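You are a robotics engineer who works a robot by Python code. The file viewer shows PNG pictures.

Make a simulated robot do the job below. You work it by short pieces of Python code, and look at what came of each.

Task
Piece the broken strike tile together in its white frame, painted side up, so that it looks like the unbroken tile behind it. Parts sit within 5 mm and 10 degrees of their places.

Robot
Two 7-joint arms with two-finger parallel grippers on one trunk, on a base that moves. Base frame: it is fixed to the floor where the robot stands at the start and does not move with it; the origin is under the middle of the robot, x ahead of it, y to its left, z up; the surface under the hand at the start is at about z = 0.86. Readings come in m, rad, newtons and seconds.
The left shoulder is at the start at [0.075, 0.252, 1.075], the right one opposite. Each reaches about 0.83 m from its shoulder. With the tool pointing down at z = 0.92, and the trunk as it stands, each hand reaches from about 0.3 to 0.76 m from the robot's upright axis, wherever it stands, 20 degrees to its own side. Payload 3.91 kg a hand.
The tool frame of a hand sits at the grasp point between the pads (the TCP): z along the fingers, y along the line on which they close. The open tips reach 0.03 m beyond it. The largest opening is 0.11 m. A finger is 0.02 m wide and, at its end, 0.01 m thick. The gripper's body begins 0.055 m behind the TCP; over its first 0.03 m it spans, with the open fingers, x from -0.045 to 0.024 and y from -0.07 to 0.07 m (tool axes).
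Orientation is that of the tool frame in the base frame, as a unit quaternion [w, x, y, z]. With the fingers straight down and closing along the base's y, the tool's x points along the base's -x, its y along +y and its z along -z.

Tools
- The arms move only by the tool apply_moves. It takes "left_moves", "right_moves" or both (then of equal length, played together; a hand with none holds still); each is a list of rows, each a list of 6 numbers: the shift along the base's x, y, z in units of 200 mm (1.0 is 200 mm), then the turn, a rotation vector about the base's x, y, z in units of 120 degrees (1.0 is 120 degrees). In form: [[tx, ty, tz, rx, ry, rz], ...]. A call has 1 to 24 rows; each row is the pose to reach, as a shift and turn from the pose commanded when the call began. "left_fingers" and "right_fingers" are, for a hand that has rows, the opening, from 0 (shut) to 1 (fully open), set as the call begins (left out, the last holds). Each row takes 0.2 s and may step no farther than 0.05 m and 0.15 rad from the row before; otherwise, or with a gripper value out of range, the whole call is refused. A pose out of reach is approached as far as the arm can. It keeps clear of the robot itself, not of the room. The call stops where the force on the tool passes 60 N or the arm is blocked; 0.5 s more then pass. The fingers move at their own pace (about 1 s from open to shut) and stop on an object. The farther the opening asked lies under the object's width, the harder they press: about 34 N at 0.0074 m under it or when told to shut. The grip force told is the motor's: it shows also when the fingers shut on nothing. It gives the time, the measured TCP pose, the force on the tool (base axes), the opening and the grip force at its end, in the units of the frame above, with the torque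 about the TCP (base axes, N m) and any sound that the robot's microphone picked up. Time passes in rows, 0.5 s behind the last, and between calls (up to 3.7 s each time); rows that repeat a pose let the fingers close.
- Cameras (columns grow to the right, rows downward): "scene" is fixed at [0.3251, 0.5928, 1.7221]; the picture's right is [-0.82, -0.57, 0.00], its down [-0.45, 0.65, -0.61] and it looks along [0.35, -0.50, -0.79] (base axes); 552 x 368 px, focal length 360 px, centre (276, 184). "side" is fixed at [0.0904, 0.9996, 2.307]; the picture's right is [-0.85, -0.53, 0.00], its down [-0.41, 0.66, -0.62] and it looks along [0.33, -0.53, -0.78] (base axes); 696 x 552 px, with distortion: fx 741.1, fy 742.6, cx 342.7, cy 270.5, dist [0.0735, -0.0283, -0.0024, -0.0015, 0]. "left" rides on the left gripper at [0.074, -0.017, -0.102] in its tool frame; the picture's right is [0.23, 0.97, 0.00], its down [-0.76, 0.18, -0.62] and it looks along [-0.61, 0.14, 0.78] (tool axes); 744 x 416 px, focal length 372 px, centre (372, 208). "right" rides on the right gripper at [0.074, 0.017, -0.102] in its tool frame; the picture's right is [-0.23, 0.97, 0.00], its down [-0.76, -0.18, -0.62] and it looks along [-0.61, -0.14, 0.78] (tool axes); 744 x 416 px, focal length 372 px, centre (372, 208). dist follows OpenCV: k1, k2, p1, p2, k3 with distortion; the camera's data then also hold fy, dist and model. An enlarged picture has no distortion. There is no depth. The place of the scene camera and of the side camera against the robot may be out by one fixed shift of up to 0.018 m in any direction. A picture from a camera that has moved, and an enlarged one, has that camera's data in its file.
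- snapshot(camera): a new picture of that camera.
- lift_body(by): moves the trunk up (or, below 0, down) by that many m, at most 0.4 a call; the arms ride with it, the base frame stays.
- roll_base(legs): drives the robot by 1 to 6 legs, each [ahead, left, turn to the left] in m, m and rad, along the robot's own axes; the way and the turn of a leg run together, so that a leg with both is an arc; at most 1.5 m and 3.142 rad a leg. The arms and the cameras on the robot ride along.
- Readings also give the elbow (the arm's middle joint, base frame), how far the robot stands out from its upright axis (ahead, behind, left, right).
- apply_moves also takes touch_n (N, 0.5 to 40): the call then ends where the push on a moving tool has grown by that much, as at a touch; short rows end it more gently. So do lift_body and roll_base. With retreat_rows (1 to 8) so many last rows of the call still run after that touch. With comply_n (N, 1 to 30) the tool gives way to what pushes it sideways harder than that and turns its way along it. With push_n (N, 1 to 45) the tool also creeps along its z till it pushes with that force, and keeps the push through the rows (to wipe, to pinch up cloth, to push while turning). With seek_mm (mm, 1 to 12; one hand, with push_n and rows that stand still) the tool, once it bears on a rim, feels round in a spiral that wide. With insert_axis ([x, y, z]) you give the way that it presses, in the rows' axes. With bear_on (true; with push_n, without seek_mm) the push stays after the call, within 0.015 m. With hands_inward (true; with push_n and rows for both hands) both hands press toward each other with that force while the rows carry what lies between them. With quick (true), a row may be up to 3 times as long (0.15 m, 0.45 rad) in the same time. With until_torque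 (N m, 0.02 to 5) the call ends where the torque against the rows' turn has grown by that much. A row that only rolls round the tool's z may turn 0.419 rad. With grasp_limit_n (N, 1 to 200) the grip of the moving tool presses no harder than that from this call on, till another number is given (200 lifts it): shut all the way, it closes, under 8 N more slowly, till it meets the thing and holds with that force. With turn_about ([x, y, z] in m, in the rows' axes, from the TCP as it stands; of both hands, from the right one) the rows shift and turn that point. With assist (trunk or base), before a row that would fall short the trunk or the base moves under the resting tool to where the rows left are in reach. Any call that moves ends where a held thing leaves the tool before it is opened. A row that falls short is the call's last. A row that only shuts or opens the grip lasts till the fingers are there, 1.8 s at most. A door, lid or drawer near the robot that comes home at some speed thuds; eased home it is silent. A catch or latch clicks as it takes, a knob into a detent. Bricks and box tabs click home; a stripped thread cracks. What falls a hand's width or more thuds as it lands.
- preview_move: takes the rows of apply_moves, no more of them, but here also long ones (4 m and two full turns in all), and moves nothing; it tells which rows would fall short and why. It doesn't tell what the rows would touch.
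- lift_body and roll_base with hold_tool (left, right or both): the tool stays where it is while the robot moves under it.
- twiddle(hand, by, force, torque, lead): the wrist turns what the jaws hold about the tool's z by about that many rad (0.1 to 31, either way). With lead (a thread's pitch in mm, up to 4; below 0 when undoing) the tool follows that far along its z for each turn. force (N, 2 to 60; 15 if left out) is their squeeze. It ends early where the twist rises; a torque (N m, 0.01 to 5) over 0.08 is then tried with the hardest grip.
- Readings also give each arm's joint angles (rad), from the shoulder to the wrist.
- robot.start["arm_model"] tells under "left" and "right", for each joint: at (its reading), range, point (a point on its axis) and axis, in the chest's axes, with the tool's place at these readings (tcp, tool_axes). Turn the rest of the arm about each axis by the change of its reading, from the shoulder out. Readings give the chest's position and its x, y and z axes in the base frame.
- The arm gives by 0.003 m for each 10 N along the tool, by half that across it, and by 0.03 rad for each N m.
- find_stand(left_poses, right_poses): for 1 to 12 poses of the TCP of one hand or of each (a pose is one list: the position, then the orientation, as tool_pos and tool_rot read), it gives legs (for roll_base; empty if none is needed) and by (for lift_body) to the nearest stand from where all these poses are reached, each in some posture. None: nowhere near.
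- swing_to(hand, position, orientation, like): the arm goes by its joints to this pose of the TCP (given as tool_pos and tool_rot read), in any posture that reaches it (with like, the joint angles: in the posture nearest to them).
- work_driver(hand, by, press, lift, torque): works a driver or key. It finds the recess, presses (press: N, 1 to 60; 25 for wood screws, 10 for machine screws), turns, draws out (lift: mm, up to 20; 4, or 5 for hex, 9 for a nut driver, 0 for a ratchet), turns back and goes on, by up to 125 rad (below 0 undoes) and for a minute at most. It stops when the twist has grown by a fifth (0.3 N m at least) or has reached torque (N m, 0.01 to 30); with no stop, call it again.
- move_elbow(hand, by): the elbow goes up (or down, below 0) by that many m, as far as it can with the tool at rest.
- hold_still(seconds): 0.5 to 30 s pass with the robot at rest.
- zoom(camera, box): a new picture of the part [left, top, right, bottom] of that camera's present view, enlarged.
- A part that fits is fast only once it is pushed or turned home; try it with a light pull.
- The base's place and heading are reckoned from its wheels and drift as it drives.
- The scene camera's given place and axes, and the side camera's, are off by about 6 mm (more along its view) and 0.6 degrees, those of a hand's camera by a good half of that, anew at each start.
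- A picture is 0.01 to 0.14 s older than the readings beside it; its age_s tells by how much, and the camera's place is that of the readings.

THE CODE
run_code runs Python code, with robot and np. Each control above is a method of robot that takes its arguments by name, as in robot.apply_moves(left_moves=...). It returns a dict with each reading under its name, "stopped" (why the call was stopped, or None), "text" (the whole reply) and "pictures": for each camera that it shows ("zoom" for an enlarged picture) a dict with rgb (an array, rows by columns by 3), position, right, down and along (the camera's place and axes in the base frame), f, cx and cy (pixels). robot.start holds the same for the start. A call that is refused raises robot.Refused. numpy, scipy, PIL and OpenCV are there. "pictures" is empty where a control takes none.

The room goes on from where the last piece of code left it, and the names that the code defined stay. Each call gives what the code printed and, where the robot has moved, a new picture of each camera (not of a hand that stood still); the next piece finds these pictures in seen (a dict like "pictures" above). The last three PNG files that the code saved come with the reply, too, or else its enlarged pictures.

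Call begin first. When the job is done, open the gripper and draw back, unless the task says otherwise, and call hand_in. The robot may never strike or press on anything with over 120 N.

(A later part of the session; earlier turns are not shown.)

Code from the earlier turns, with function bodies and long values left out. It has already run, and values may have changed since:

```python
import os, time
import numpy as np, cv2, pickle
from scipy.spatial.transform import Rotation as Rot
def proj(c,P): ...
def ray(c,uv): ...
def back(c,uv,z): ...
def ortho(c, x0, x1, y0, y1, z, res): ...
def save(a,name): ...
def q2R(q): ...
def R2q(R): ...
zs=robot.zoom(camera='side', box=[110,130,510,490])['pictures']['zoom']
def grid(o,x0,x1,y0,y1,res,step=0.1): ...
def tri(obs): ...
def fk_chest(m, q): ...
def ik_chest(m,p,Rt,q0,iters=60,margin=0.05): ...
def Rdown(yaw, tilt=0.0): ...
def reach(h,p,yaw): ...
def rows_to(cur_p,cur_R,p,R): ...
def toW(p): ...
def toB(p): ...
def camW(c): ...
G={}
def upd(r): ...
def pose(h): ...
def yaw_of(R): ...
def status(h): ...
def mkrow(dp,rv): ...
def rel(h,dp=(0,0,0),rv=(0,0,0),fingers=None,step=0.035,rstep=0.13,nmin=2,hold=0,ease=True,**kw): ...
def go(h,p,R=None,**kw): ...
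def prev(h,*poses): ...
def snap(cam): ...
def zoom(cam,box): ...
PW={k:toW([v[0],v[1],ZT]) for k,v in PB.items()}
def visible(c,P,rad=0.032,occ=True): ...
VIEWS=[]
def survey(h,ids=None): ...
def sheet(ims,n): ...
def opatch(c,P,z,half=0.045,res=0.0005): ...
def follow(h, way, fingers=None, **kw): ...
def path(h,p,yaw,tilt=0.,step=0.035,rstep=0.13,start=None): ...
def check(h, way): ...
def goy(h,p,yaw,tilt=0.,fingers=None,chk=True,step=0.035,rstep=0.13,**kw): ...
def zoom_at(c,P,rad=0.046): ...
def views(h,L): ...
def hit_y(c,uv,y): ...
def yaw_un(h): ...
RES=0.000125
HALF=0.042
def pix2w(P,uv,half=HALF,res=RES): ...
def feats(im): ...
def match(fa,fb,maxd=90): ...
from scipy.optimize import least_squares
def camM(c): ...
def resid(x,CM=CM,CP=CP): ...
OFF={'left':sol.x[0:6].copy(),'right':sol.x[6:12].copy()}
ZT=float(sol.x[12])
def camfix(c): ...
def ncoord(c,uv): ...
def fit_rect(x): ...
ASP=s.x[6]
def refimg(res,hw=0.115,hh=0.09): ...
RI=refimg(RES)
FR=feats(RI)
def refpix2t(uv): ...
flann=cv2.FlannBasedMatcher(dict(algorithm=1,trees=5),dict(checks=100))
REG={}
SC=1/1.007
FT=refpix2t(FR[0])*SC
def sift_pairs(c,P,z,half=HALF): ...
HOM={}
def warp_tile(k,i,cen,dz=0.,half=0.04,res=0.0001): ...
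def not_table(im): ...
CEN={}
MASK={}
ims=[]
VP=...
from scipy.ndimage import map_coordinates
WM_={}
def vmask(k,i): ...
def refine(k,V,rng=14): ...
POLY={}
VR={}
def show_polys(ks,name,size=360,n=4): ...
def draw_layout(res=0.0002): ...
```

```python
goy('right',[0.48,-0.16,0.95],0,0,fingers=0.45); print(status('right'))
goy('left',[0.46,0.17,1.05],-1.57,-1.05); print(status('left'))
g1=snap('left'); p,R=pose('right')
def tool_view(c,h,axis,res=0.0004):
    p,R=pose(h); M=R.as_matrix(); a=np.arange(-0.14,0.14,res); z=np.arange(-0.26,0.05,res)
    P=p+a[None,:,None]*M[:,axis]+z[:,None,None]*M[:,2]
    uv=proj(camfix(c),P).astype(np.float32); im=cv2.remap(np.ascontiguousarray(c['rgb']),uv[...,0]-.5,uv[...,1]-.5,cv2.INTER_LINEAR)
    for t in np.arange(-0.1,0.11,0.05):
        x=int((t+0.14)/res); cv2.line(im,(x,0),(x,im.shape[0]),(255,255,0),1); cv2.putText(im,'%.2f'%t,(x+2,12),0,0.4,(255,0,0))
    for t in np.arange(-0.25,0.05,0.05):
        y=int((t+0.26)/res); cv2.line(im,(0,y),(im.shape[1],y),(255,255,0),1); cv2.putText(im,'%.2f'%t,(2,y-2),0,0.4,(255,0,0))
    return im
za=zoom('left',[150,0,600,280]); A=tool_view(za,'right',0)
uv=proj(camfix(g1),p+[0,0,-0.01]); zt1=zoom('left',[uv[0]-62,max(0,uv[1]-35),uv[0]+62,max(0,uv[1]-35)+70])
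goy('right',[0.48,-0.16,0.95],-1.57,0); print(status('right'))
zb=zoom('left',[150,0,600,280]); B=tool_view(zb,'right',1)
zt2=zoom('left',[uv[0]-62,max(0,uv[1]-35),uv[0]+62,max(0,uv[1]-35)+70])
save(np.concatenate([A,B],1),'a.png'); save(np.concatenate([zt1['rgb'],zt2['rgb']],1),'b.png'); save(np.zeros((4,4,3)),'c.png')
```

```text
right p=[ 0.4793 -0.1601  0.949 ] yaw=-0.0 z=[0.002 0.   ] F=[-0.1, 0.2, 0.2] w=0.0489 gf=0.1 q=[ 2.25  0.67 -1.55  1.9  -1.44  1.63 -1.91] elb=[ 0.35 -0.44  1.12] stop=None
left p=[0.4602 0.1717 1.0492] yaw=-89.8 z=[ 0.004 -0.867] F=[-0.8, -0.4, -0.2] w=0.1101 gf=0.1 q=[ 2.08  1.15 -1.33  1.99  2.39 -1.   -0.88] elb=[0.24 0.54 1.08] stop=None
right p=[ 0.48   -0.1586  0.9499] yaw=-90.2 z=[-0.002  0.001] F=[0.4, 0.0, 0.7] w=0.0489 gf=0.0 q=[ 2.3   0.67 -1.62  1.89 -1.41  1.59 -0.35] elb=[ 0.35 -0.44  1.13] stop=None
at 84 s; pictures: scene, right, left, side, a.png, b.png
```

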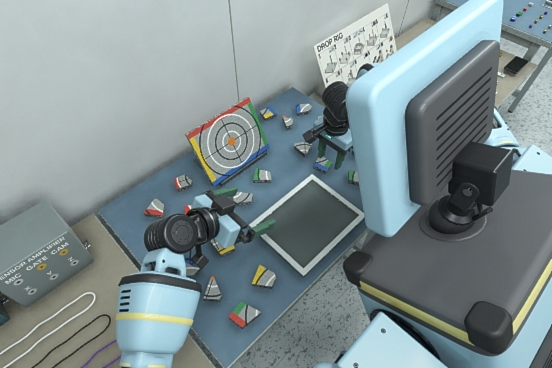

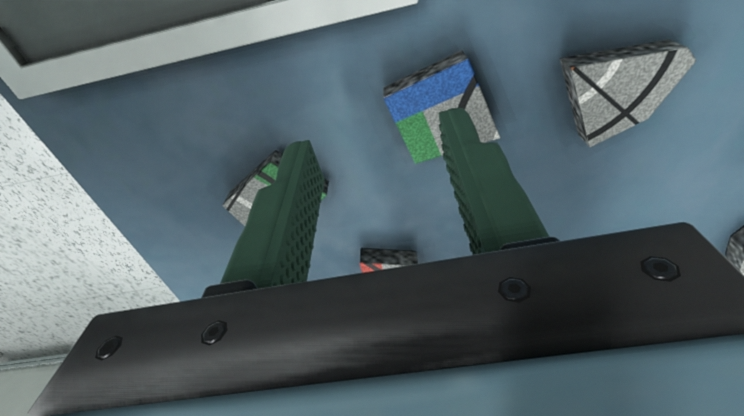

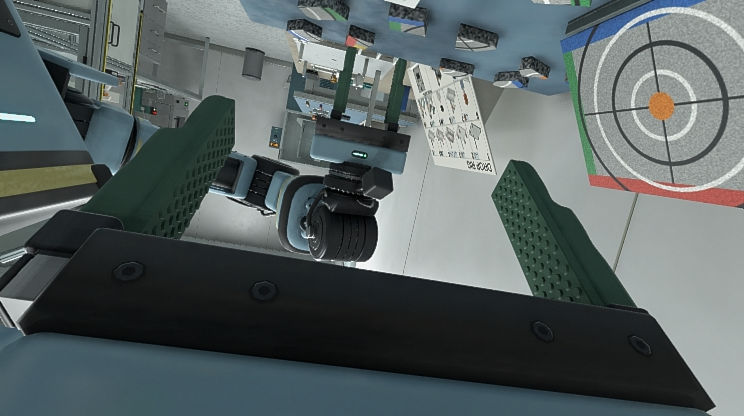

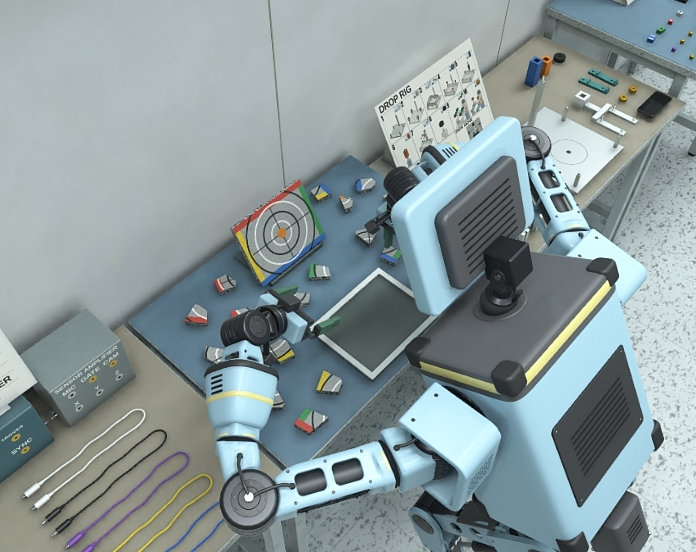

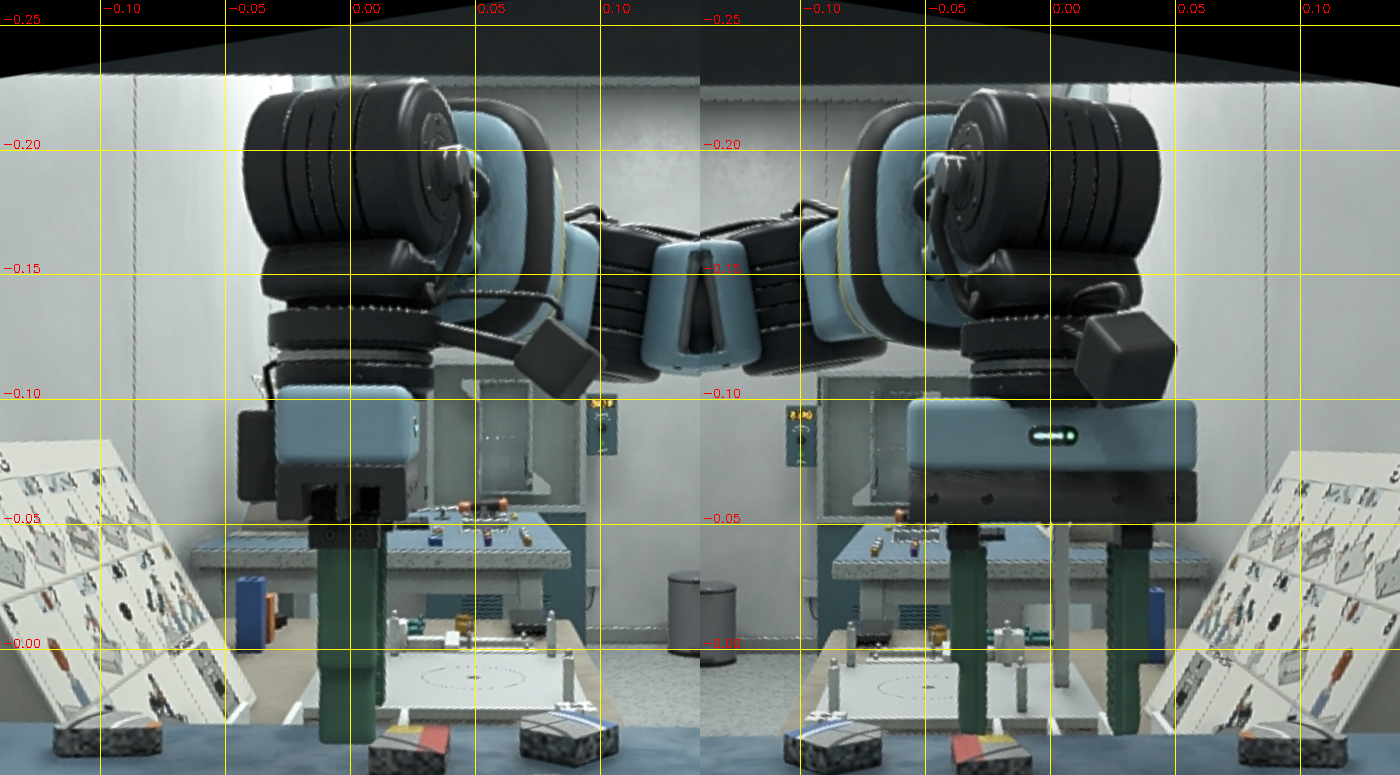

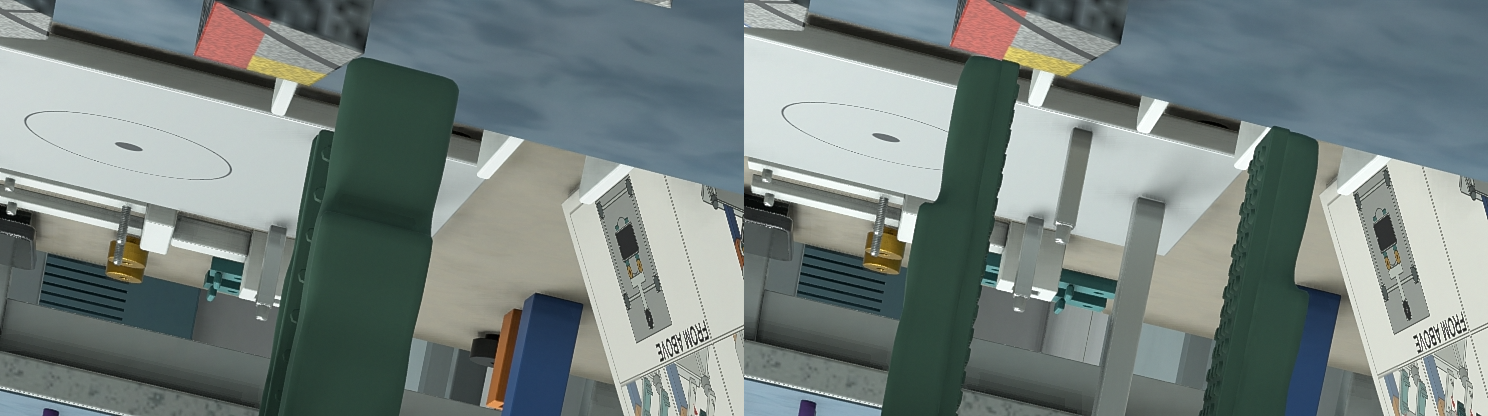

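```python
goy('left',[0.42,0.30,1.05],-0.5,0)
def centroid(P):
    x,y=P.T; c=x*np.roll(y,-1)-np.roll(x,-1)*y; return np.array([((x+np.roll(x,-1))*c).sum(),((y+np.roll(y,-1))*c).sum()])/(3*c.sum())
CG={k:centroid(P) for k,P in POLY.items()}
PF={}
for k,P in POLY.items():
    cnt=(P*1000).astype(np.float32); d=np.array([cv2.pointPolygonTest(cnt,(float(a),float(b)),True) for a,b in FT*1000])
    PF[k]=(FT[d>0.8]-CG[k],FR[1][d>0.8])
R_HOME=Rot.from_euler('z',-np.pi/2)   # tile X (right) = -y, tile Y (up) = +x
def pnp(c,k,P,half=0.042,minn=25):
    c=camfix(c); f=feats(opatch(c,P,P[2],half,RES))
    if f[1] is None or len(f[0])<10: return None
    ms=[a for a,b in cv2.BFMatcher().knnMatch(f[1],PF[k][1],k=2) if a.distance<0.8*b.distance]
    if len(ms)<minn: return None
    A=pix2w(P,np.array([f[0][m.queryIdx] for m in ms]),half); T=np.array([PF[k][0][m.trainIdx] for m in ms])
    Hm,inl=cv2.findHomography(T*1000,(A-P[:2])*1000,cv2.RANSAC,0.3)
    if Hm is None or inl.sum()<minn: return None
    inl=inl.ravel()>0; A,T=A[inl],T[inl]
    M,_=cv2.estimateAffinePartial2D(T*1000,A*1000,ransacReprojThreshold=3)
    cp=c['position']; T3=np.c_[T,np.zeros(len(T))]
    def res(x):
        Q=Rot.from_rotvec([x[0],x[1],0]).apply(Rot.from_euler('z',x[2]).apply(T3))+x[3:]
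        d=Q-cp; return ((cp[:2]+d[:,:2]*((P[2]-cp[2])/d[:,2:])-A)*1000).ravel()
    s=least_squares(res,[0,0,np.arctan2(M[1,0],M[0,0]),M[0,2]/1000,M[1,2]/1000,P[2]],loss='soft_l1',f_scale=0.05,x_scale=[.01,.01,.01,.001,.001,.001])
    x=s.x
    return dict(k=k,p=x[3:],R=Rot.from_rotvec([x[0],x[1],0])*Rot.from_euler('z',x[2]),th=x[2],tilt=x[:2],n=len(T),rms=float(np.sqrt((s.fun**2).mean())),T=T,A=A,z0=P[2],cam=c)
def pstr(e): return '%s p=%s th=%.2f tilt=%s n=%d rms=%.3f'%(e['k'],np.round(e['p']*1000,2),np.degrees(e['th']),np.round(np.degrees(e['tilt']),2),e['n'],e['rms'])
t0=time.time(); EST={}
for k in PW:
    es=[pnp(v['z'][k],k,np.r_[PW[k][:2],ZT]) for v in VIEWS if k in v['z']]
    if k in(4,19):
        for e in es: print(pstr(e))
    EST[k]=dict(p=np.r_[np.mean([e['p'] for e in es],0)[:2],ZT],th=float(np.angle(np.mean([np.exp(1j*e['th']) for e in es]))))
    print(k,np.round(EST[k]['p'],4),'z',np.round(np.mean([e['p'][2] for e in es]),4),'turn needed %.0f'%np.degrees((-np.pi/2-EST[k]['th']+np.pi)%(2*np.pi)-np.pi),'home',np.round(CG[k]*1000,1))
print(time.time()-t0)
```

```text
1 [0.3459 0.2906 0.8754] z 0.8756 turn needed -100 home [85.9 59.8]
2 [0.3766 0.1984 0.8754] z 0.875 turn needed 65 home [-87.8  26.5]
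3 [0.4388 0.3054 0.8754] z 0.8754 turn needed -34 home [-36.7  -8.1]
4 p=[516.36 208.27 876.09] th=-16.90 tilt=[-0.26  0.03] n=1087 rms=0.027
4 p=[514.94 209.59 877.62] th=-16.86 tilt=[0.8  0.11] n=1037 rms=0.028
4 p=[514.95 207.54 877.19] th=-16.76 tilt=[-0.19  0.58] n=1084 rms=0.026
4 p=[515.88 208.4  877.68] th=-16.86 tilt=[-0.05  0.52] n=1149 rms=0.027
4 p=[514.85 208.62 876.64] th=-16.74 tilt=[-0.22  0.53] n=1116 rms=0.029
4 p=[514.65 209.21 875.41] th=-16.57 tilt=[-0.92  0.56] n=1125 rms=0.027
4 p=[514.73 210.33 875.16] th=-17.70 tilt=[0.05 0.26] n=1120 rms=0.026
4 p=[514.74 210.39 876.14] th=-16.79 tilt=[ 0.55 -0.32] n=1180 rms=0.026
4 p=[515.63 209.32 875.57] th=-17.27 tilt=[ 0.41 -0.22] n=1167 rms=0.026
4 [0.5152 0.2091 0.8754] z 0.8764 turn needed -73 home [-83.  -16.7]
5 [0.5237 0.3108 0.8754] z 0.8755 turn needed -106 home [ 44.3 -62.9]
6 [0.6151 0.3136 0.8754] z 0.8764 turn needed -76 home [13.8 25.8]
7 [0.6473 0.2025 0.8754] z 0.8765 turn needed -58 home [-43.2  61.2]
8 [0.7284 0.2705 0.8754] z 0.8761 turn needed -127 home [43.2 64.1]
9 [0.7504 0.1638 0.8754] z 0.8757 turn needed -69 home [-2.  63.4]
10 [0.5879 0.0786 0.8754] z 0.8763 turn needed -129 home [-33.4  23.1]
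11 [ 0.6067 -0.0145  0.8754] z 0.8749 turn needed -128 home [87.1 19.2]
12 [ 0.5096 -0.1745  0.8754] z 0.8753 turn needed 77 home [ 86.9 -62.5]
13 [ 0.5971 -0.1826  0.8754] z 0.8755 turn needed -43 home [42.8  5.6]
14 [ 0.4588 -0.2962  0.8754] z 0.8758 turn needed -177 home [-85.5  67.2]
15 [ 0.6273 -0.3292  0.8754] z 0.875 turn needed -121 home [ 24.6 -26.7]
16 [ 0.7095 -0.2328  0.8754] z 0.8748 turn needed -22 home [-15.2 -26.2]
17 [ 0.7189 -0.3164  0.8754] z 0.8752 turn needed 132 home [-48.3 -60.9]
18 [ 0.7871 -0.2166  0.8754] z 0.8747 turn needed -79 home [-89.2 -61.9]
19 p=[ 405.72 -206.85  873.1 ] th=39.72 tilt=[1.62 0.32] n=786 rms=0.038
19 p=[ 404.55 -207.42  875.11] th=39.49 tilt=[-0.29  0.16] n=805 rms=0.038
19 p=[ 404.87 -207.42  874.03] th=39.21 tilt=[-0.33 -0.05] n=836 rms=0.036
19 p=[ 402.72 -207.71  873.88] th=39.89 tilt=[-0.25  0.04] n=829 rms=0.035
19 p=[ 405.44 -207.78  875.86] th=39.79 tilt=[-0.47 -0.14] n=831 rms=0.036
19 p=[ 404.81 -207.74  874.77] th=40.35 tilt=[-0.16  0.27] n=806 rms=0.037
19 p=[ 404.3  -207.97  875.33] th=40.20 tilt=[0.29 0.73] n=821 rms=0.036
19 [ 0.4046 -0.2076  0.8754] z 0.8746 turn needed -130 home [ 83.7 -20.3]
20 [ 0.378  -0.3257  0.8754] z 0.8746 turn needed -38 home [ -3.6 -62.8]
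25.604959964752197
at 87 s; pictures: scene, left, side
```

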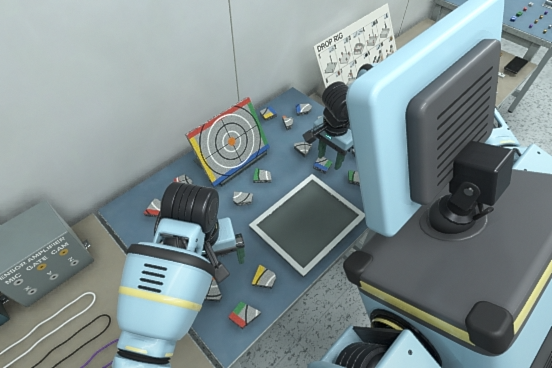

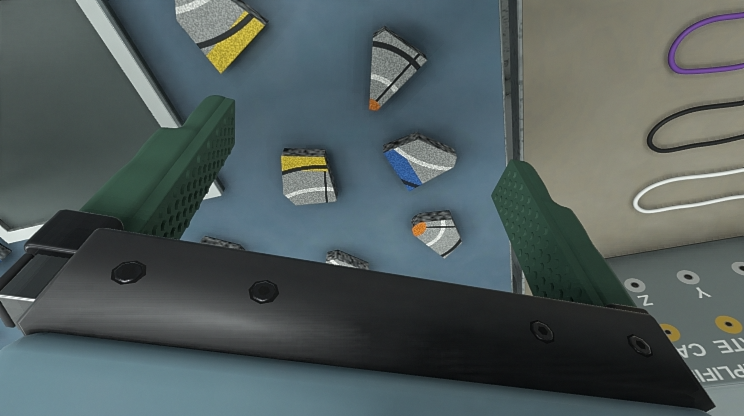

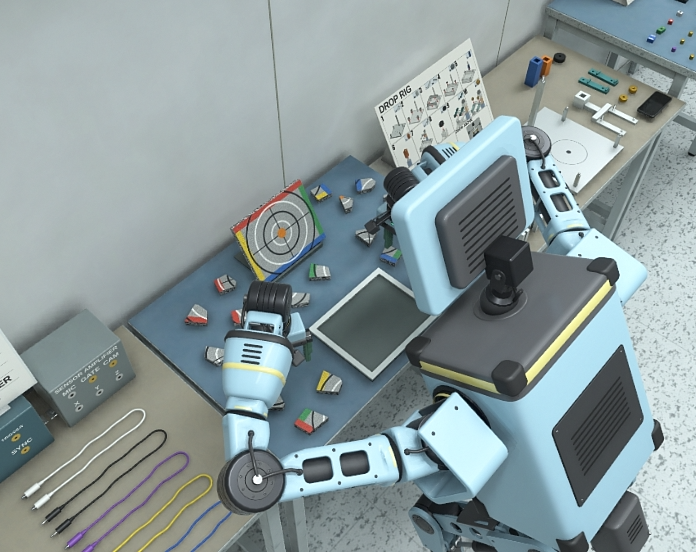

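```python
from shapely.geometry import Polygon as SP, box as sbox
```

```text
Traceback (most recent call last):
  File "code28", line 2, in <module>
    from shapely.geometry import Polygon as SP, box as sbox
ModuleNotFoundError: No module named 'shapely'
at 87 s; pictures: none, as the robot has not moved
```

```python
def dense(P,step=0.0001):
    out=[];nr=[]
    area=np.sum(P[:,0]*np.roll(P[:,1],-1)-np.roll(P[:,0],-1)*P[:,1])
    for a,b in zip(P,np.roll(P,-1,0)):
        n=max(2,int(np.linalg.norm(b-a)/step)); out.append(a+np.linspace(0,1,n,endpoint=False)[:,None]*(b-a))
    return np.concatenate(out)
def normals(P):
    t=np.roll(P,-1,0)-P; L=np.linalg.norm(t,axis=1); n=np.c_[t[:,1],-t[:,0]]/L[:,None]
    n*=np.sign(((P-P.mean(0))*n).sum(1))[:,None]; return n,L
def grasps(k,hw=0.009):
    P=POLY[k]-CG[k]; D=dense(P); N,L=normals(P); out=[]
    for e in range(len(P)):
        if L[e]<0.011: continue
        n=N[e]; t=np.array([-n[1],n[0]]); u=D@t; v=D@n; ea=np.sort([P[e]@t,P[(e+1)%len(P)]@t]); best=None
        for s in np.arange(-0.014,0.0141,0.0005):
            a0,a1=max(ea[0],s-hw),min(ea[1],s+hw)
            if a1-a0<0.009: continue
            m=(np.abs(u-s)<=hw); vb=v[m].min(); ub=u[m][np.argmin(v[m])]
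            corner=abs(abs(ub-s)-hw)<0.0004
            alpha=0.
            if corner:
                j=np.argmax([N[i]@(t*ub+n*vb-P[i]) for i in range(len(P))]); alpha=np.degrees(np.arccos(np.clip(-N[j]@n,-1,1)))
            marg=min(ub-a0,a1-ub); pm=hw-abs(ub-s)
            if corner: sc=3.5-alpha*0.25-abs(s)*300+min(0,marg)*1000-(2*hw-(a1-a0))*200
            else: sc=min(marg,pm+0.002,0.007)*1000-abs(ub)*300
            if best is None or sc>best['sc']: best=dict(k=k,e=e,sc=sc,phi=np.arctan2(n[1],n[0]),c=t*s+n*(v.max()+vb)/2,w=v.max()-vb,alpha=alpha,marg=marg,off=ub if not corner else s,corner=corner)
        if best: out.append(best)
    return sorted(out,key=lambda g:-g['sc'])
GR={k:grasps(k) for k in POLY}
ims=[]
for k in POLY:
    print(k,' | '.join('phi %.0f w %.0f sc %.1f a %.0f m %.1f off %.1f'%(np.degrees(g['phi']),g['w']*1000,g['sc'],g['alpha'],g['marg']*1000,g['off']*1000) for g in GR[k][:4]))
    im=np.full((280,280,3),255,np.uint8); f=lambda Q:np.round(np.c_[140+Q[:,0]*3200,140-Q[:,1]*3200]).astype(np.int32)
    cv2.fillPoly(im,[f(POLY[k]-CG[k])],(190,190,190)); cv2.circle(im,(140,140),3,(0,0,0),-1)
    for g,col in zip(GR[k][:3],[(255,0,0),(0,160,0),(0,0,255)]):
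        n=np.array([np.cos(g['phi']),np.sin(g['phi'])]); t=np.array([-n[1],n[0]])
        for sg in(1,-1):
            c=g['c']+sg*n*g['w']/2; cv2.polylines(im,[f(np.array([c-t*.01,c+t*.01,c+t*.01+sg*n*.004,c-t*.01+sg*n*.004]))],True,col,2)
    cv2.putText(im,str(k),(3,20),0,0.7,(0,0,0),2); ims.append(im)
save(sheet(ims,5),'a.png')
```

```text
1 phi -81 w 49 sc 3.6 a 0 m 7.3 off -11.3 | phi 165 w 49 sc 3.5 a 0 m 7.4 off 11.6 | phi 90 w 49 sc 1.3 a 9 m 0.1 off 0.0 | phi -0 w 48 sc -0.4 a 15 m 0.0 off 0.0
2 phi 180 w 49 sc 4.7 a 0 m 7.1 off -7.6 | phi -3 w 49 sc 2.6 a 3 m 0.0 off 0.0 | phi 79 w 50 sc 1.7 a 0 m 6.6 off 16.4 | phi -79 w 51 sc 1.7 a 0 m 6.6 off -16.4
3 phi -172 w 55 sc 5.9 a 0 m 7.2 off -3.7 | phi 88 w 39 sc 4.8 a 0 m 7.2 off 7.3 | phi -52 w 40 sc 4.4 a 0 m 7.3 off -8.8
4 phi 101 w 47 sc 4.1 a 0 m 7.3 off -9.8 | phi -180 w 54 sc 3.1 a 0 m 7.2 off 12.8 | phi 8 w 54 sc 1.4 a 8 m 0.1 off 0.0 | phi -94 w 47 sc -0.2 a 15 m 0.0 off 0.0
5 phi 123 w 50 sc 5.0 a 0 m 7.1 off -6.6 | phi -90 w 52 sc 3.9 a 0 m 7.1 off 10.4 | phi 4 w 45 sc 0.9 a 10 m 0.0 off 0.0 | phi 174 w 45 sc 0.5 a 10 m 0.1 off 0.0
6 phi 56 w 56 sc 5.7 a 0 m 7.2 off -4.2 | phi -175 w 55 sc 5.3 a 0 m 7.2 off -5.7 | phi -46 w 40 sc 4.3 a 0 m 7.0 off -9.0 | phi -148 w 59 sc 2.3 a 0 m 5.1 off 9.5
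7 phi -75 w 47 sc 4.9 a 0 m 7.5 off -7.0 | phi 165 w 43 sc 3.8 a 0 m 7.5 off 10.5 | phi 90 w 48 sc -0.1 a 15 m 0.0 off 0.0 | phi 0 w 43 sc -0.2 a 15 m 0.0 off 0.0
8 phi -124 w 54 sc 3.8 a 0 m 7.4 off 10.6 | phi 90 w 51 sc 3.2 a 0 m 7.7 off -12.7 | phi -15 w 51 sc 3.0 a 0 m 7.3 off 13.2 | phi -170 w 52 sc 2.3 a 0 m 7.3 off -15.7
9 phi 90 w 47 sc 4.6 a 0 m 7.1 off 7.9 | phi -66 w 48 sc 4.2 a 0 m 7.5 off -9.5 | phi -179 w 43 sc 3.3 a 0 m 7.0 off 12.5 | phi 9 w 42 sc 1.5 a 8 m 0.1 off 0.0
10 phi -92 w 37 sc 3.7 a 0 m 7.5 off 11.0 | phi 5 w 54 sc 3.2 a 0 m 6.9 off -12.2 | phi 176 w 53 sc 1.2 a 9 m 0.1 off 0.0 | phi 104 w 36 sc -0.6 a 16 m 0.0 off 0.0
11 phi -0 w 53 sc 2.9 a 0 m 7.4 off 13.6 | phi -164 w 53 sc 2.8 a 0 m 7.4 off -14.1 | phi 98 w 40 sc -1.0 a 18 m 0.1 off 0.0 | phi -100 w 40 sc -1.0 a 18 m 0.1 off 0.0
12 phi -0 w 45 sc 2.5 a 4 m 0.1 off 0.0 | phi -176 w 45 sc 2.5 a 4 m 0.1 off 0.0 | phi 84 w 45 sc 2.0 a 6 m 0.1 off 0.0 | phi -90 w 45 sc 2.0 a 6 m 0.1 off 0.0
13 phi -117 w 50 sc 6.8 a 0 m 7.1 off -0.6 | phi 16 w 53 sc 6.1 a 0 m 7.5 off 3.0 | phi 134 w 45 sc 3.6 a 0 m 7.2 off 11.3 | phi -21 w 48 sc -0.8 a 0 m 4.5 off -17.4
14 phi -14 w 50 sc 3.7 a 0 m 7.1 off 10.9 | phi 90 w 37 sc 0.9 a 10 m 0.0 off 0.0 | phi -100 w 37 sc 0.9 a 10 m 0.1 off 0.0 | phi 180 w 49 sc 0.1 a 14 m 0.0 off 0.0
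15 phi -176 w 49 sc 6.7 a 0 m 7.1 off -1.1 | phi -57 w 52 sc 5.4 a 0 m 7.4 off -5.4 | phi 63 w 40 sc 4.3 a 0 m 7.1 off -9.1 | phi -132 w 40 sc -0.8 a 16 m 0.0 off 0.0
16 phi 4 w 48 sc 5.6 a 0 m 7.1 off -4.6 | phi 128 w 32 sc 4.3 a 0 m 7.0 off -9.0 | phi -129 w 53 sc 2.2 a 0 m 2.7 off -1.8 | phi -76 w 32 sc -2.4 a 24 m 0.0 off 0.0
17 phi 127 w 62 sc 5.7 a 0 m 7.2 off -4.2 | phi -90 w 54 sc 5.0 a 0 m 7.3 off -6.8 | phi 50 w 53 sc 3.1 a 0 m 3.4 off -0.7 | phi 8 w 40 sc 1.8 a 7 m 0.1 off 0.0
18 phi 1 w 41 sc 3.2 a 1 m 0.0 off 0.0 | phi 180 w 41 sc 3.2 a 1 m 0.0 off 0.0 | phi 85 w 46 sc 2.2 a 5 m 0.0 off 0.0 | phi -90 w 46 sc 2.2 a 5 m 0.1 off 0.0
19 phi 0 w 55 sc 6.2 a 0 m 7.2 off -2.7 | phi 79 w 40 sc 2.2 a 5 m 0.0 off 0.0 | phi -96 w 40 sc 2.2 a 5 m 0.0 off 0.0 | phi 159 w 58 sc -0.8 a 0 m 2.4 off 10.8
20 phi 47 w 53 sc 6.8 a 0 m 7.1 off -0.6 | phi -171 w 49 sc 5.2 a 0 m 7.4 off -5.9 | phi -90 w 47 sc 4.5 a 0 m 7.2 off 8.3 | phi 103 w 47 sc 0.2 a 13 m 0.0 off 0.0
at 87 s; pictures: a.png
```

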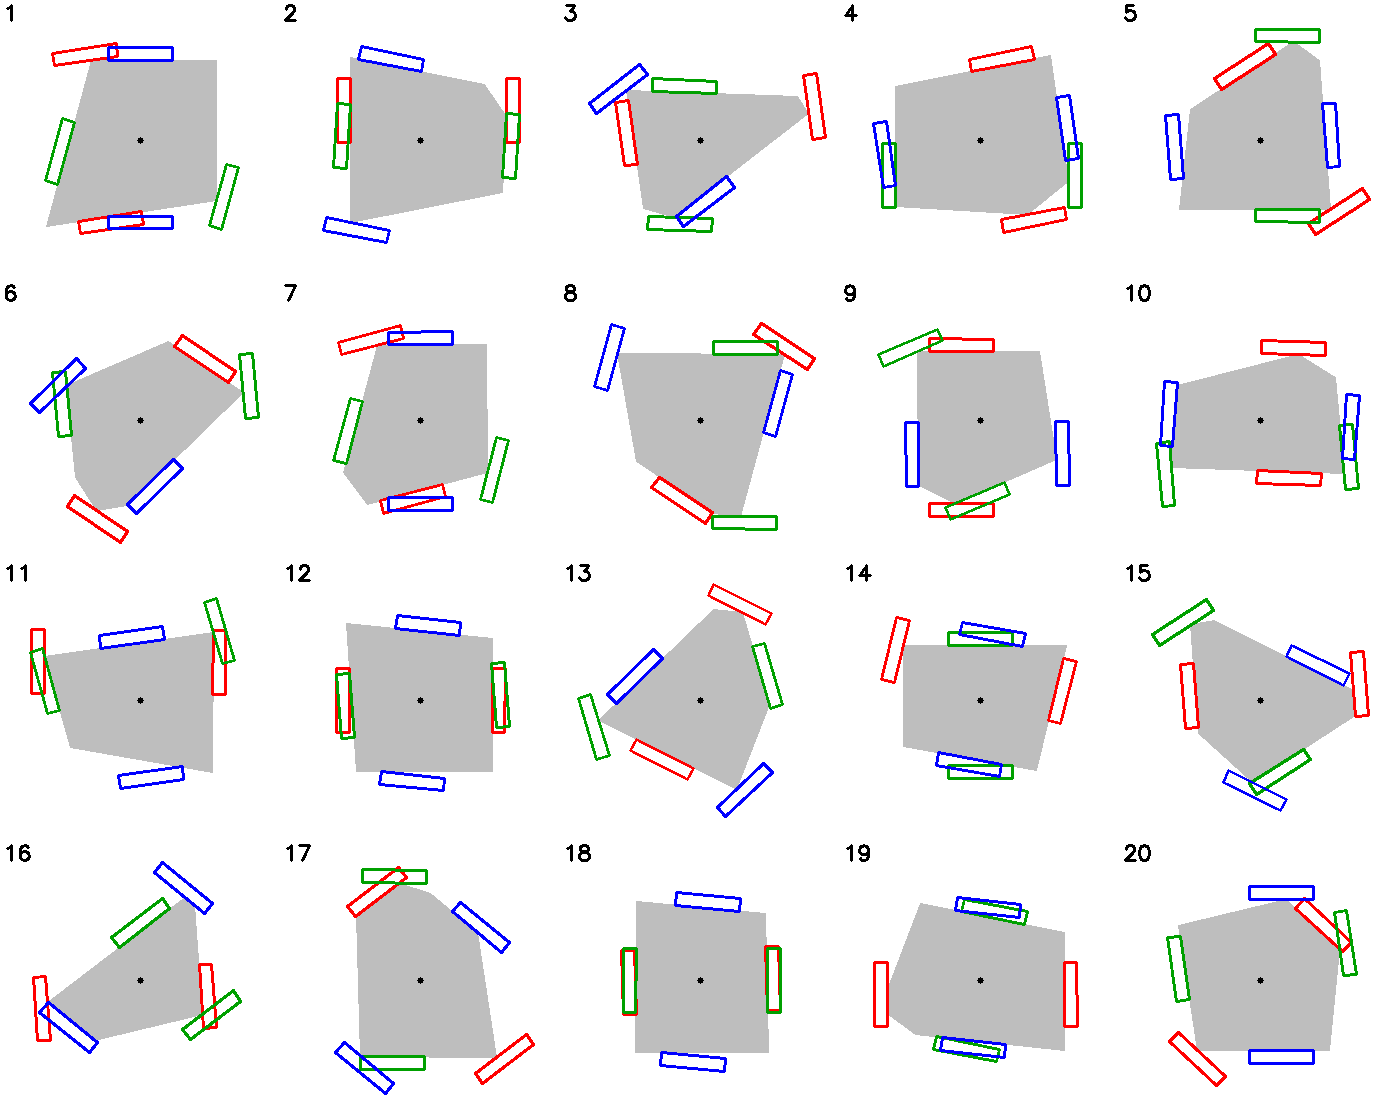

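```python
MOUNT={}
for h in ['left','right']:
    ps=[];Rs=[]
    for v in VIEWS:
        c=v['cam']
        if c['name']!=h: continue
        p,R=c['tcp']; ps.append(R.inv().apply(c['position']-p)); Rs.append(R.inv()*Rot.from_matrix(camM(c)))
    pm=np.mean(ps,0); Rm=Rot.concatenate(Rs).mean()
    print(h,pm,np.std(ps,0),np.std([(r_*Rm.inv()).as_rotvec() for r_ in Rs],0))
    MOUNT[h]=(pm+Rm.apply(OFF[h][:3]),Rm*Rot.from_rotvec(OFF[h][3:]),pm,Rm)
def fuse(c):
    # tool pose as the mean of the TCP reading and the camera's; the camera then from the calibrated mount
    h=c['name']; pm,Rm,pn,Rn=MOUNT[h]; p,R=c['tcp']
    R2=Rot.from_matrix(camM(c))*Rn.inv(); Rf=Rot.concatenate([R,R2]).mean(); pf=(p+c['position']-R2.apply(pn))/2
    c=dict(c); c['tool']=(pf,Rf); c['position']=pf+Rf.apply(pm); c['right'],c['down'],c['along']=(Rf*Rm).as_matrix().T; c['fixed']=True
    return c
def fsnap(h): return fuse(snap(h))
def measure(c,k,P,rad=0.04):
    z=fuse(zoom_at(c,P,rad)); e=pnp(z,k,np.asarray(P,float))
    if e is not None:
        p,R=z['tool']; e['tp']=R.inv().apply(e['p']-p); e['tR']=R.inv()*e['R']
    return e
def rot2(a): return np.array([[np.cos(a),-np.sin(a)],[np.sin(a),np.cos(a)]])
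def wrap(a,per=2*np.pi): return (a+per/2)%per-per/2
def grasp_pose(g,e,near):
    y=e['th']+g['phi']-np.pi/2
    return e['p'][:2]+rot2(e['th'])@g['c'], near+wrap(y-near,np.pi)
g=GR[12][0]; xy,yaw=grasp_pose(g,EST[12],-1.4)
goy('right',np.r_[xy,0.935],yaw,0,fingers=0.68); print(status('right'))
c=fsnap('right'); e=measure(c,12,EST[12]['p']); print(pstr(e),e['tp'],np.degrees((e['tR']*Rot.from_quat([1,0,0,0])).as_euler('xyz')))
```

```text
left [ 0.07356735 -0.01791456 -0.10190898] [0.00074616 0.00100026 0.00068401] [0.00122966 0.00133752 0.00115459]
right [ 0.07417273  0.01728116 -0.10149888] [0.00106348 0.00050871 0.00082357] [0.00154222 0.00088545 0.00124376]
right p=[ 0.5089 -0.1765  0.9353] yaw=-77.3 z=[-0.004  0.001] F=[0.2, 0.4, 0.4] w=0.0750 gf=0.0 q=[ 2.26  0.67 -1.62  1.79 -1.45  1.58 -0.68] elb=[ 0.35 -0.44  1.12] stop=None
12 p=[ 460.29 -172.49  874.86] th=-168.05 tilt=[-0.12 -0.28] n=211 rms=0.030 [ 0.01446712 -0.04645196  0.06078709] [  0.28100808  -0.55269386 -89.18908398]
at 88 s; pictures: scene, right, side, 269_zoom.png
```

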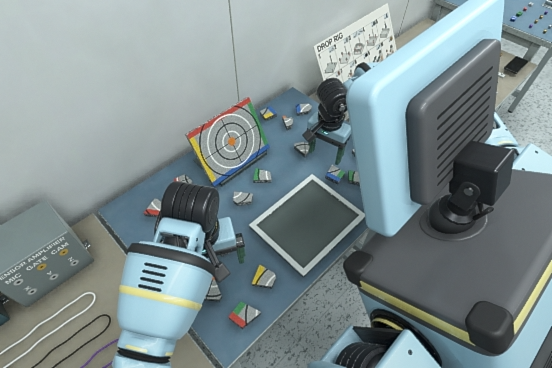

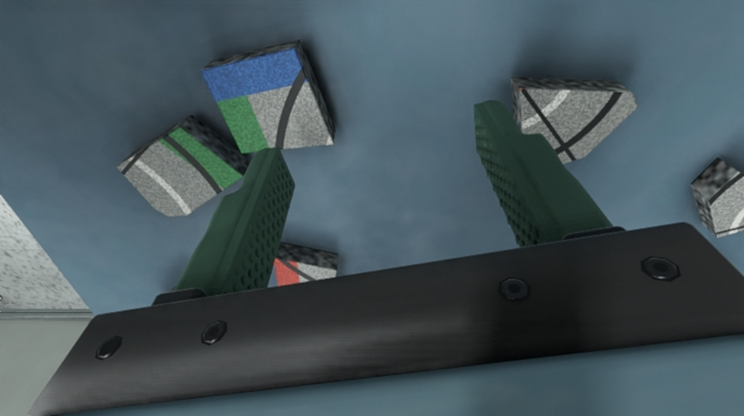

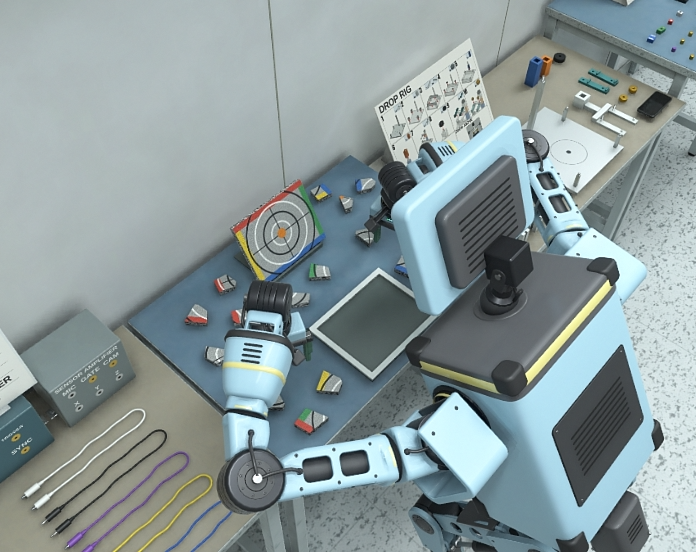

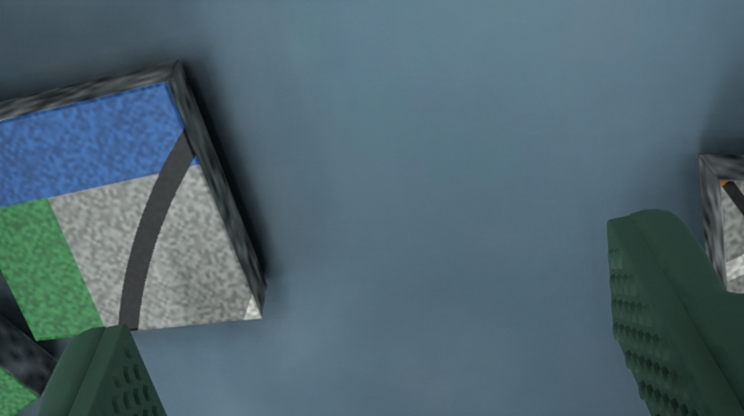

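```python
print(G['text'])
for k,P in [(12,e['p']),(13,EST[13]['p']),(19,EST[19]['p']),(14,EST[14]['p'])]:
    e2=measure(c,k,np.r_[P[:2],ZT]); print(None if e2 is None else pstr(e2),'| before',np.round(EST[k]['p']*1000,1),round(np.degrees(EST[k]['th']),1))
    if k==12: EST[12]=dict(p=np.r_[e2['p'][:2],ZT],th=e2['th'])
z_now=zoom('side',[110,130,510,490]); z_old=camW(zs)
save(np.concatenate([ortho(z_old,0.28,0.88,-0.42,0.42,ZT,0.0012),ortho(z_now,0.28,0.88,-0.42,0.42,ZT,0.0012)],1),'a.png'); save(np.zeros((4,4,3)),'c.png')
```

```text
t: 88.2
left_tool_pos: [0.5986, 0.4042, 1.0497]
left_tool_rot: [0.0, 0.332, 0.943, -0.002]
left_ft_force: [0.0, 0.2, 1.0]
left_moment: [0.01, 0.04, 0.01]
left_gripper_width: 0.1101
left_gripper_force: 0.1
left_joint angles: [2.539, 1.101, -1.56, 2.047, 1.934, -1.822, 0.501]
left_elbow: [0.459, 0.6664, 1.1516]
right_tool_pos: [0.6021, -0.0798, 0.9353]
right_tool_rot: [-0.002, 0.692, 0.722, -0.001]
right_ft_force: [0.2, 0.4, 0.4]
right_moment: [0.03, 0.0, -0.01]
right_gripper_width: 0.075
right_gripper_force: 0.0
right_joint angles: [2.255, 0.668, -1.623, 1.789, -1.449, 1.585, -0.679]
right_elbow: [0.3996, -0.3072, 1.1165]
right joints allow a turn about the tool's z of: [3.665, -2.269]
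trunk travel left (down, up): [-0.344, 0.17]
robot x, y, heading: [0.1317, 0.1854, -0.177]
stands out: [0.572, 0.308, 0.602, 0.501]
chest position: [0.1875, 0.1725, 1.0897]
chest axes: [[0.8415, -0.1564, -0.5171], [0.1827, 0.9832, 0.0001], [0.5083, -0.0946, 0.856]]
12 p=[ 460.3  -172.46  874.92] th=-168.05 tilt=[-0.09 -0.25] n=952 rms=0.039 | before [ 509.6 -174.5  875.4] -167.1
13 p=[ 598.   -182.88  875.03] th=-46.40 tilt=[ 0.03 -0.06] n=434 rms=0.039 | before [ 597.1 -182.6  875.4] -46.9
19 p=[ 406.06 -210.11  874.26] th=40.31 tilt=[-0.05  0.14] n=866 rms=0.034 | before [ 404.6 -207.6  875.4] 39.8
14 p=[ 460.92 -297.94  875.03] th=87.39 tilt=[ 0.05 -0.01] n=187 rms=0.035 | before [ 458.8 -296.2  875.4] 86.9
at 88 s; pictures: a.png
```

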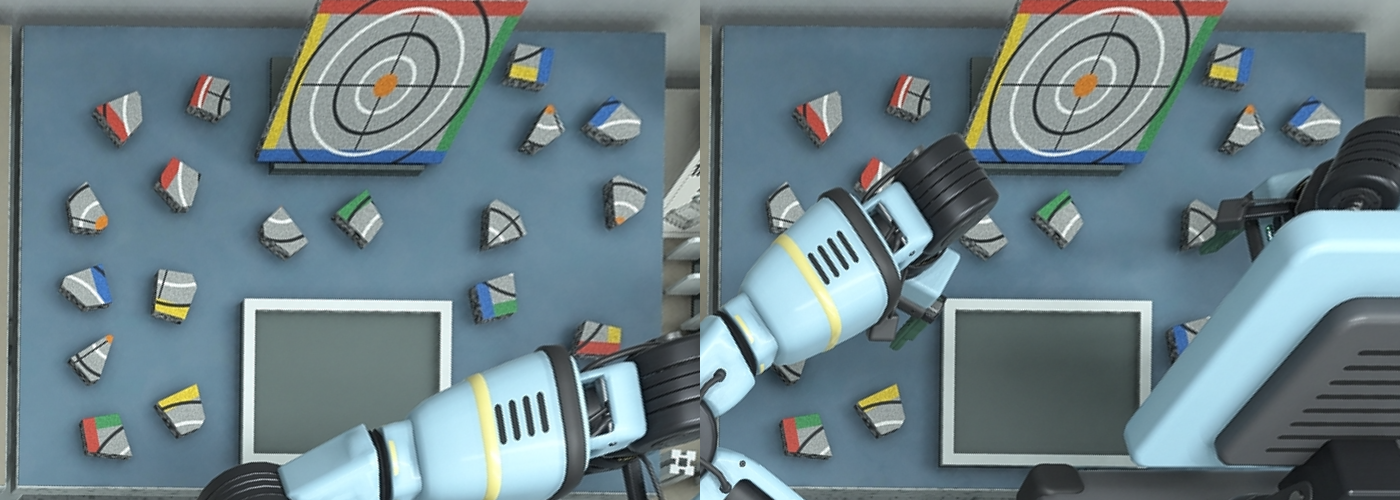

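```python
goy('right',[0.527,-0.176,0.925],np.radians(-78),0,fingers=0.16)
rel('right',(0,0,-0.02),step=0.01)
def tipinfo(h,ks):
    c=fsnap(h); es=[measure(c,k,EST[k]['p']) for k in ks]; es=[e for e in es if e]
    # height of the TCP over the plane of the shards' tops
    p,R=c['tool']; hs=[float((p-e['p'])@e['R'].as_matrix()[:,2]) for e in es]
    print('tcp z %.4f'%p[2],'over tops',np.round(hs,4),[round(p[2]-e['p'][2],4) for e in es],'F',G[h+'_ft_force'])
tipinfo('right',[12,13])
r=rel('right',(0,0,-0.016),nmin=16,ease=False,touch_n=3); print(status('right'))
upd(robot.hold_still(seconds=1)); tipinfo('right',[12,13])
save(np.zeros((4,4,3)),'c.png')
```

```text
tcp z 0.9049 over tops [0.0302 0.0303] [np.float64(0.0303), np.float64(0.0304)] F [-0.2, -1.2, -1.3]
right p=[ 0.5272 -0.1753  0.8883] yaw=-78.1 z=[0.006 0.001] F=[0.0, 0.5, 2.3] w=0.0180 gf=0.3 q=[ 2.18  0.64 -1.66  1.73 -1.53  1.52 -0.7 ] elb=[ 0.35 -0.43  1.09] stop=None
tcp z 0.8891 over tops [0.0151 0.0152] [np.float64(0.0153), np.float64(0.0153)] F [-0.2, -0.6, 2.0]
at 95 s; pictures: scene, right, side
```

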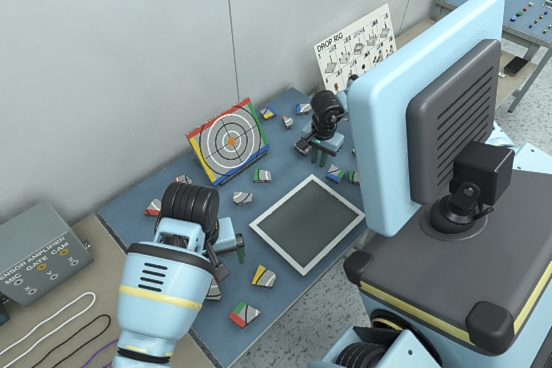

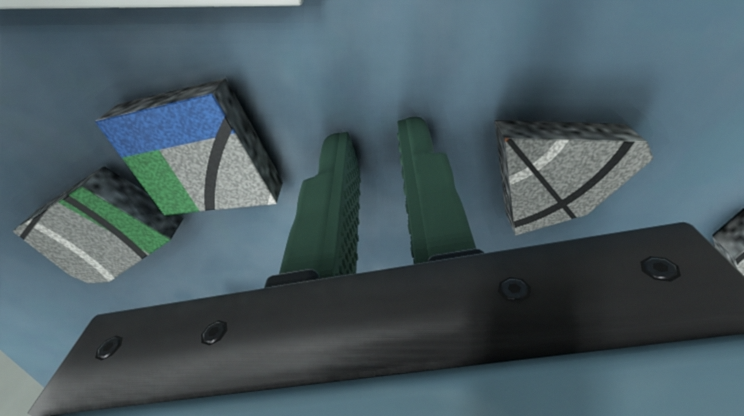

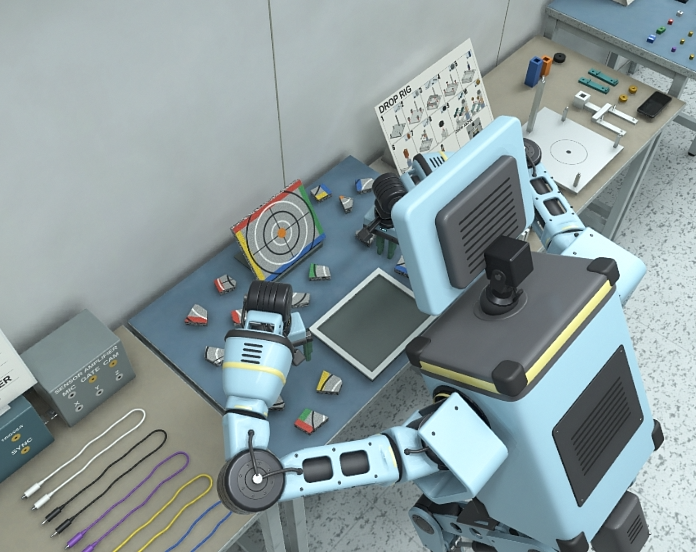

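```python
rel('right',(0,0,-0.001),hold=3); tipinfo('right',[12,13])
rel('right',(0,0,0.003),hold=3); tipinfo('right',[12,13])
rel('right',(0,0,0.03),fingers=0.05)
goy('right',np.r_[EST[13]['p'][:2]+[0,-0.004],0.915],np.radians(-78),0)
tipinfo('right',[13])
for i in range(3):
    r=rel('right',(0,0,[-0.008,-0.002,-0.002][i]),nmin=[8,2,2][i],hold=3,ease=False,touch_n=4); tipinfo('right',[13])
    if r['stopped'] or G['right_ft_force'][2]>2.5: break
rel('right',(0,0,0.04))
save(np.zeros((4,4,3)),'c.png')
```

```text
tcp z 0.8891 over tops [0.0151 0.0152] [np.float64(0.0153), np.float64(0.0152)] F [-0.4, -0.6, 3.9]
tcp z 0.8908 over tops [0.0161 0.0162] [np.float64(0.0163), np.float64(0.0162)] F [0.0, 0.5, 0.2]
tcp z 0.9143 over tops [0.039] [np.float64(0.039)] F [-0.4, 0.8, 0.5]
tcp z 0.9058 over tops [0.0313] [np.float64(0.0313)] F [0.6, 0.0, 0.8]
STOPPED stopped in row 4 (right hand): the force on the tool changed by as much as was asked; the commanded pose now lies on the row's line, as far along as the tool got
tcp z 0.9055 over tops [0.0312] [np.float64(0.0312)] F [0.3, -0.2, 0.6]
at 104 s; pictures: scene, right, side
```

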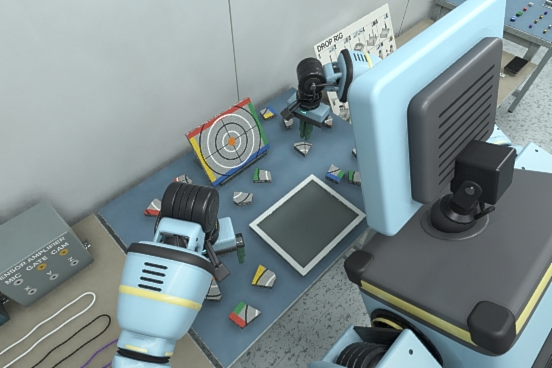

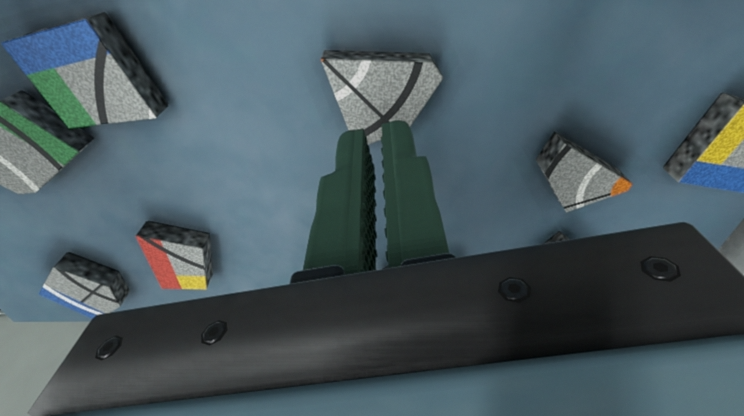

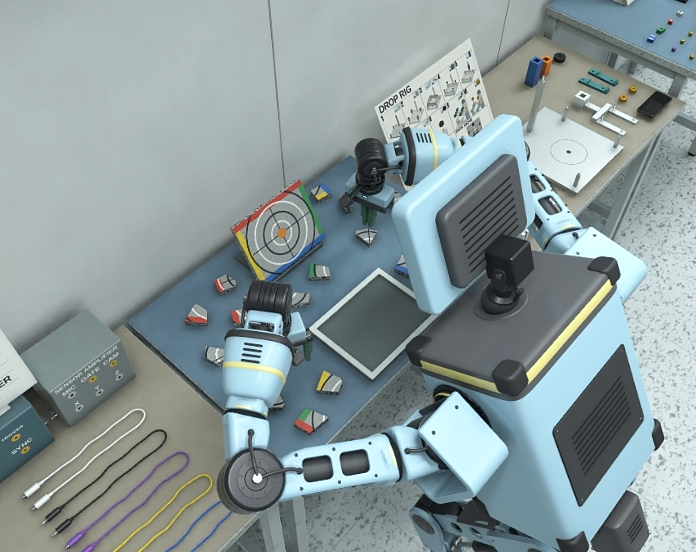

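```python
TIP={'right':0.0312}; THK=0.016
goy('right',[0.45,-0.25,1.03],-0.8,0,fingers=1)
goy('left',np.r_[EST[4]['p'][:2]+[0.006,0],0.935],0,0,fingers=0.05)
rel('left',(0,0,-0.02),step=0.01)
tipinfo('left',[4])
for i in range(5):
    r=rel('left',(0,0,[-0.006,-0.0015,-0.0015,-0.0015,-0.0015][i]),nmin=[8,2,2,2,2][i],hold=3,ease=False,touch_n=4); tipinfo('left',[4])
    if r['stopped'] or G['left_ft_force'][2]>2.5: break
rel('left',(0,0,0.05))
save(np.zeros((4,4,3)),'c.png')
```

```text
tcp z 0.9161 over tops [0.04] [np.float64(0.04)] F [0.9, -0.4, -1.0]
tcp z 0.9093 over tops [0.0346] [np.float64(0.0345)] F [0.2, -0.4, -0.6]
tcp z 0.9079 over tops [0.0326] [np.float64(0.0326)] F [-0.7, 0.2, 0.9]
tcp z 0.9072 over tops [0.0311] [np.float64(0.0311)] F [-0.2, -0.6, -0.8]
tcp z 0.9062 over tops [0.0301] [np.float64(0.0301)] F [0.2, 0.1, 0.6]
STOPPED stopped in row 4 (left hand): the force on the tool changed by as much as was asked; the commanded pose now lies on the row's line, as far along as the tool got
tcp z 0.9062 over tops [0.0302] [np.float64(0.0301)] F [0.2, -0.2, 0.0]
at 118 s; pictures: scene, right, left, side
```

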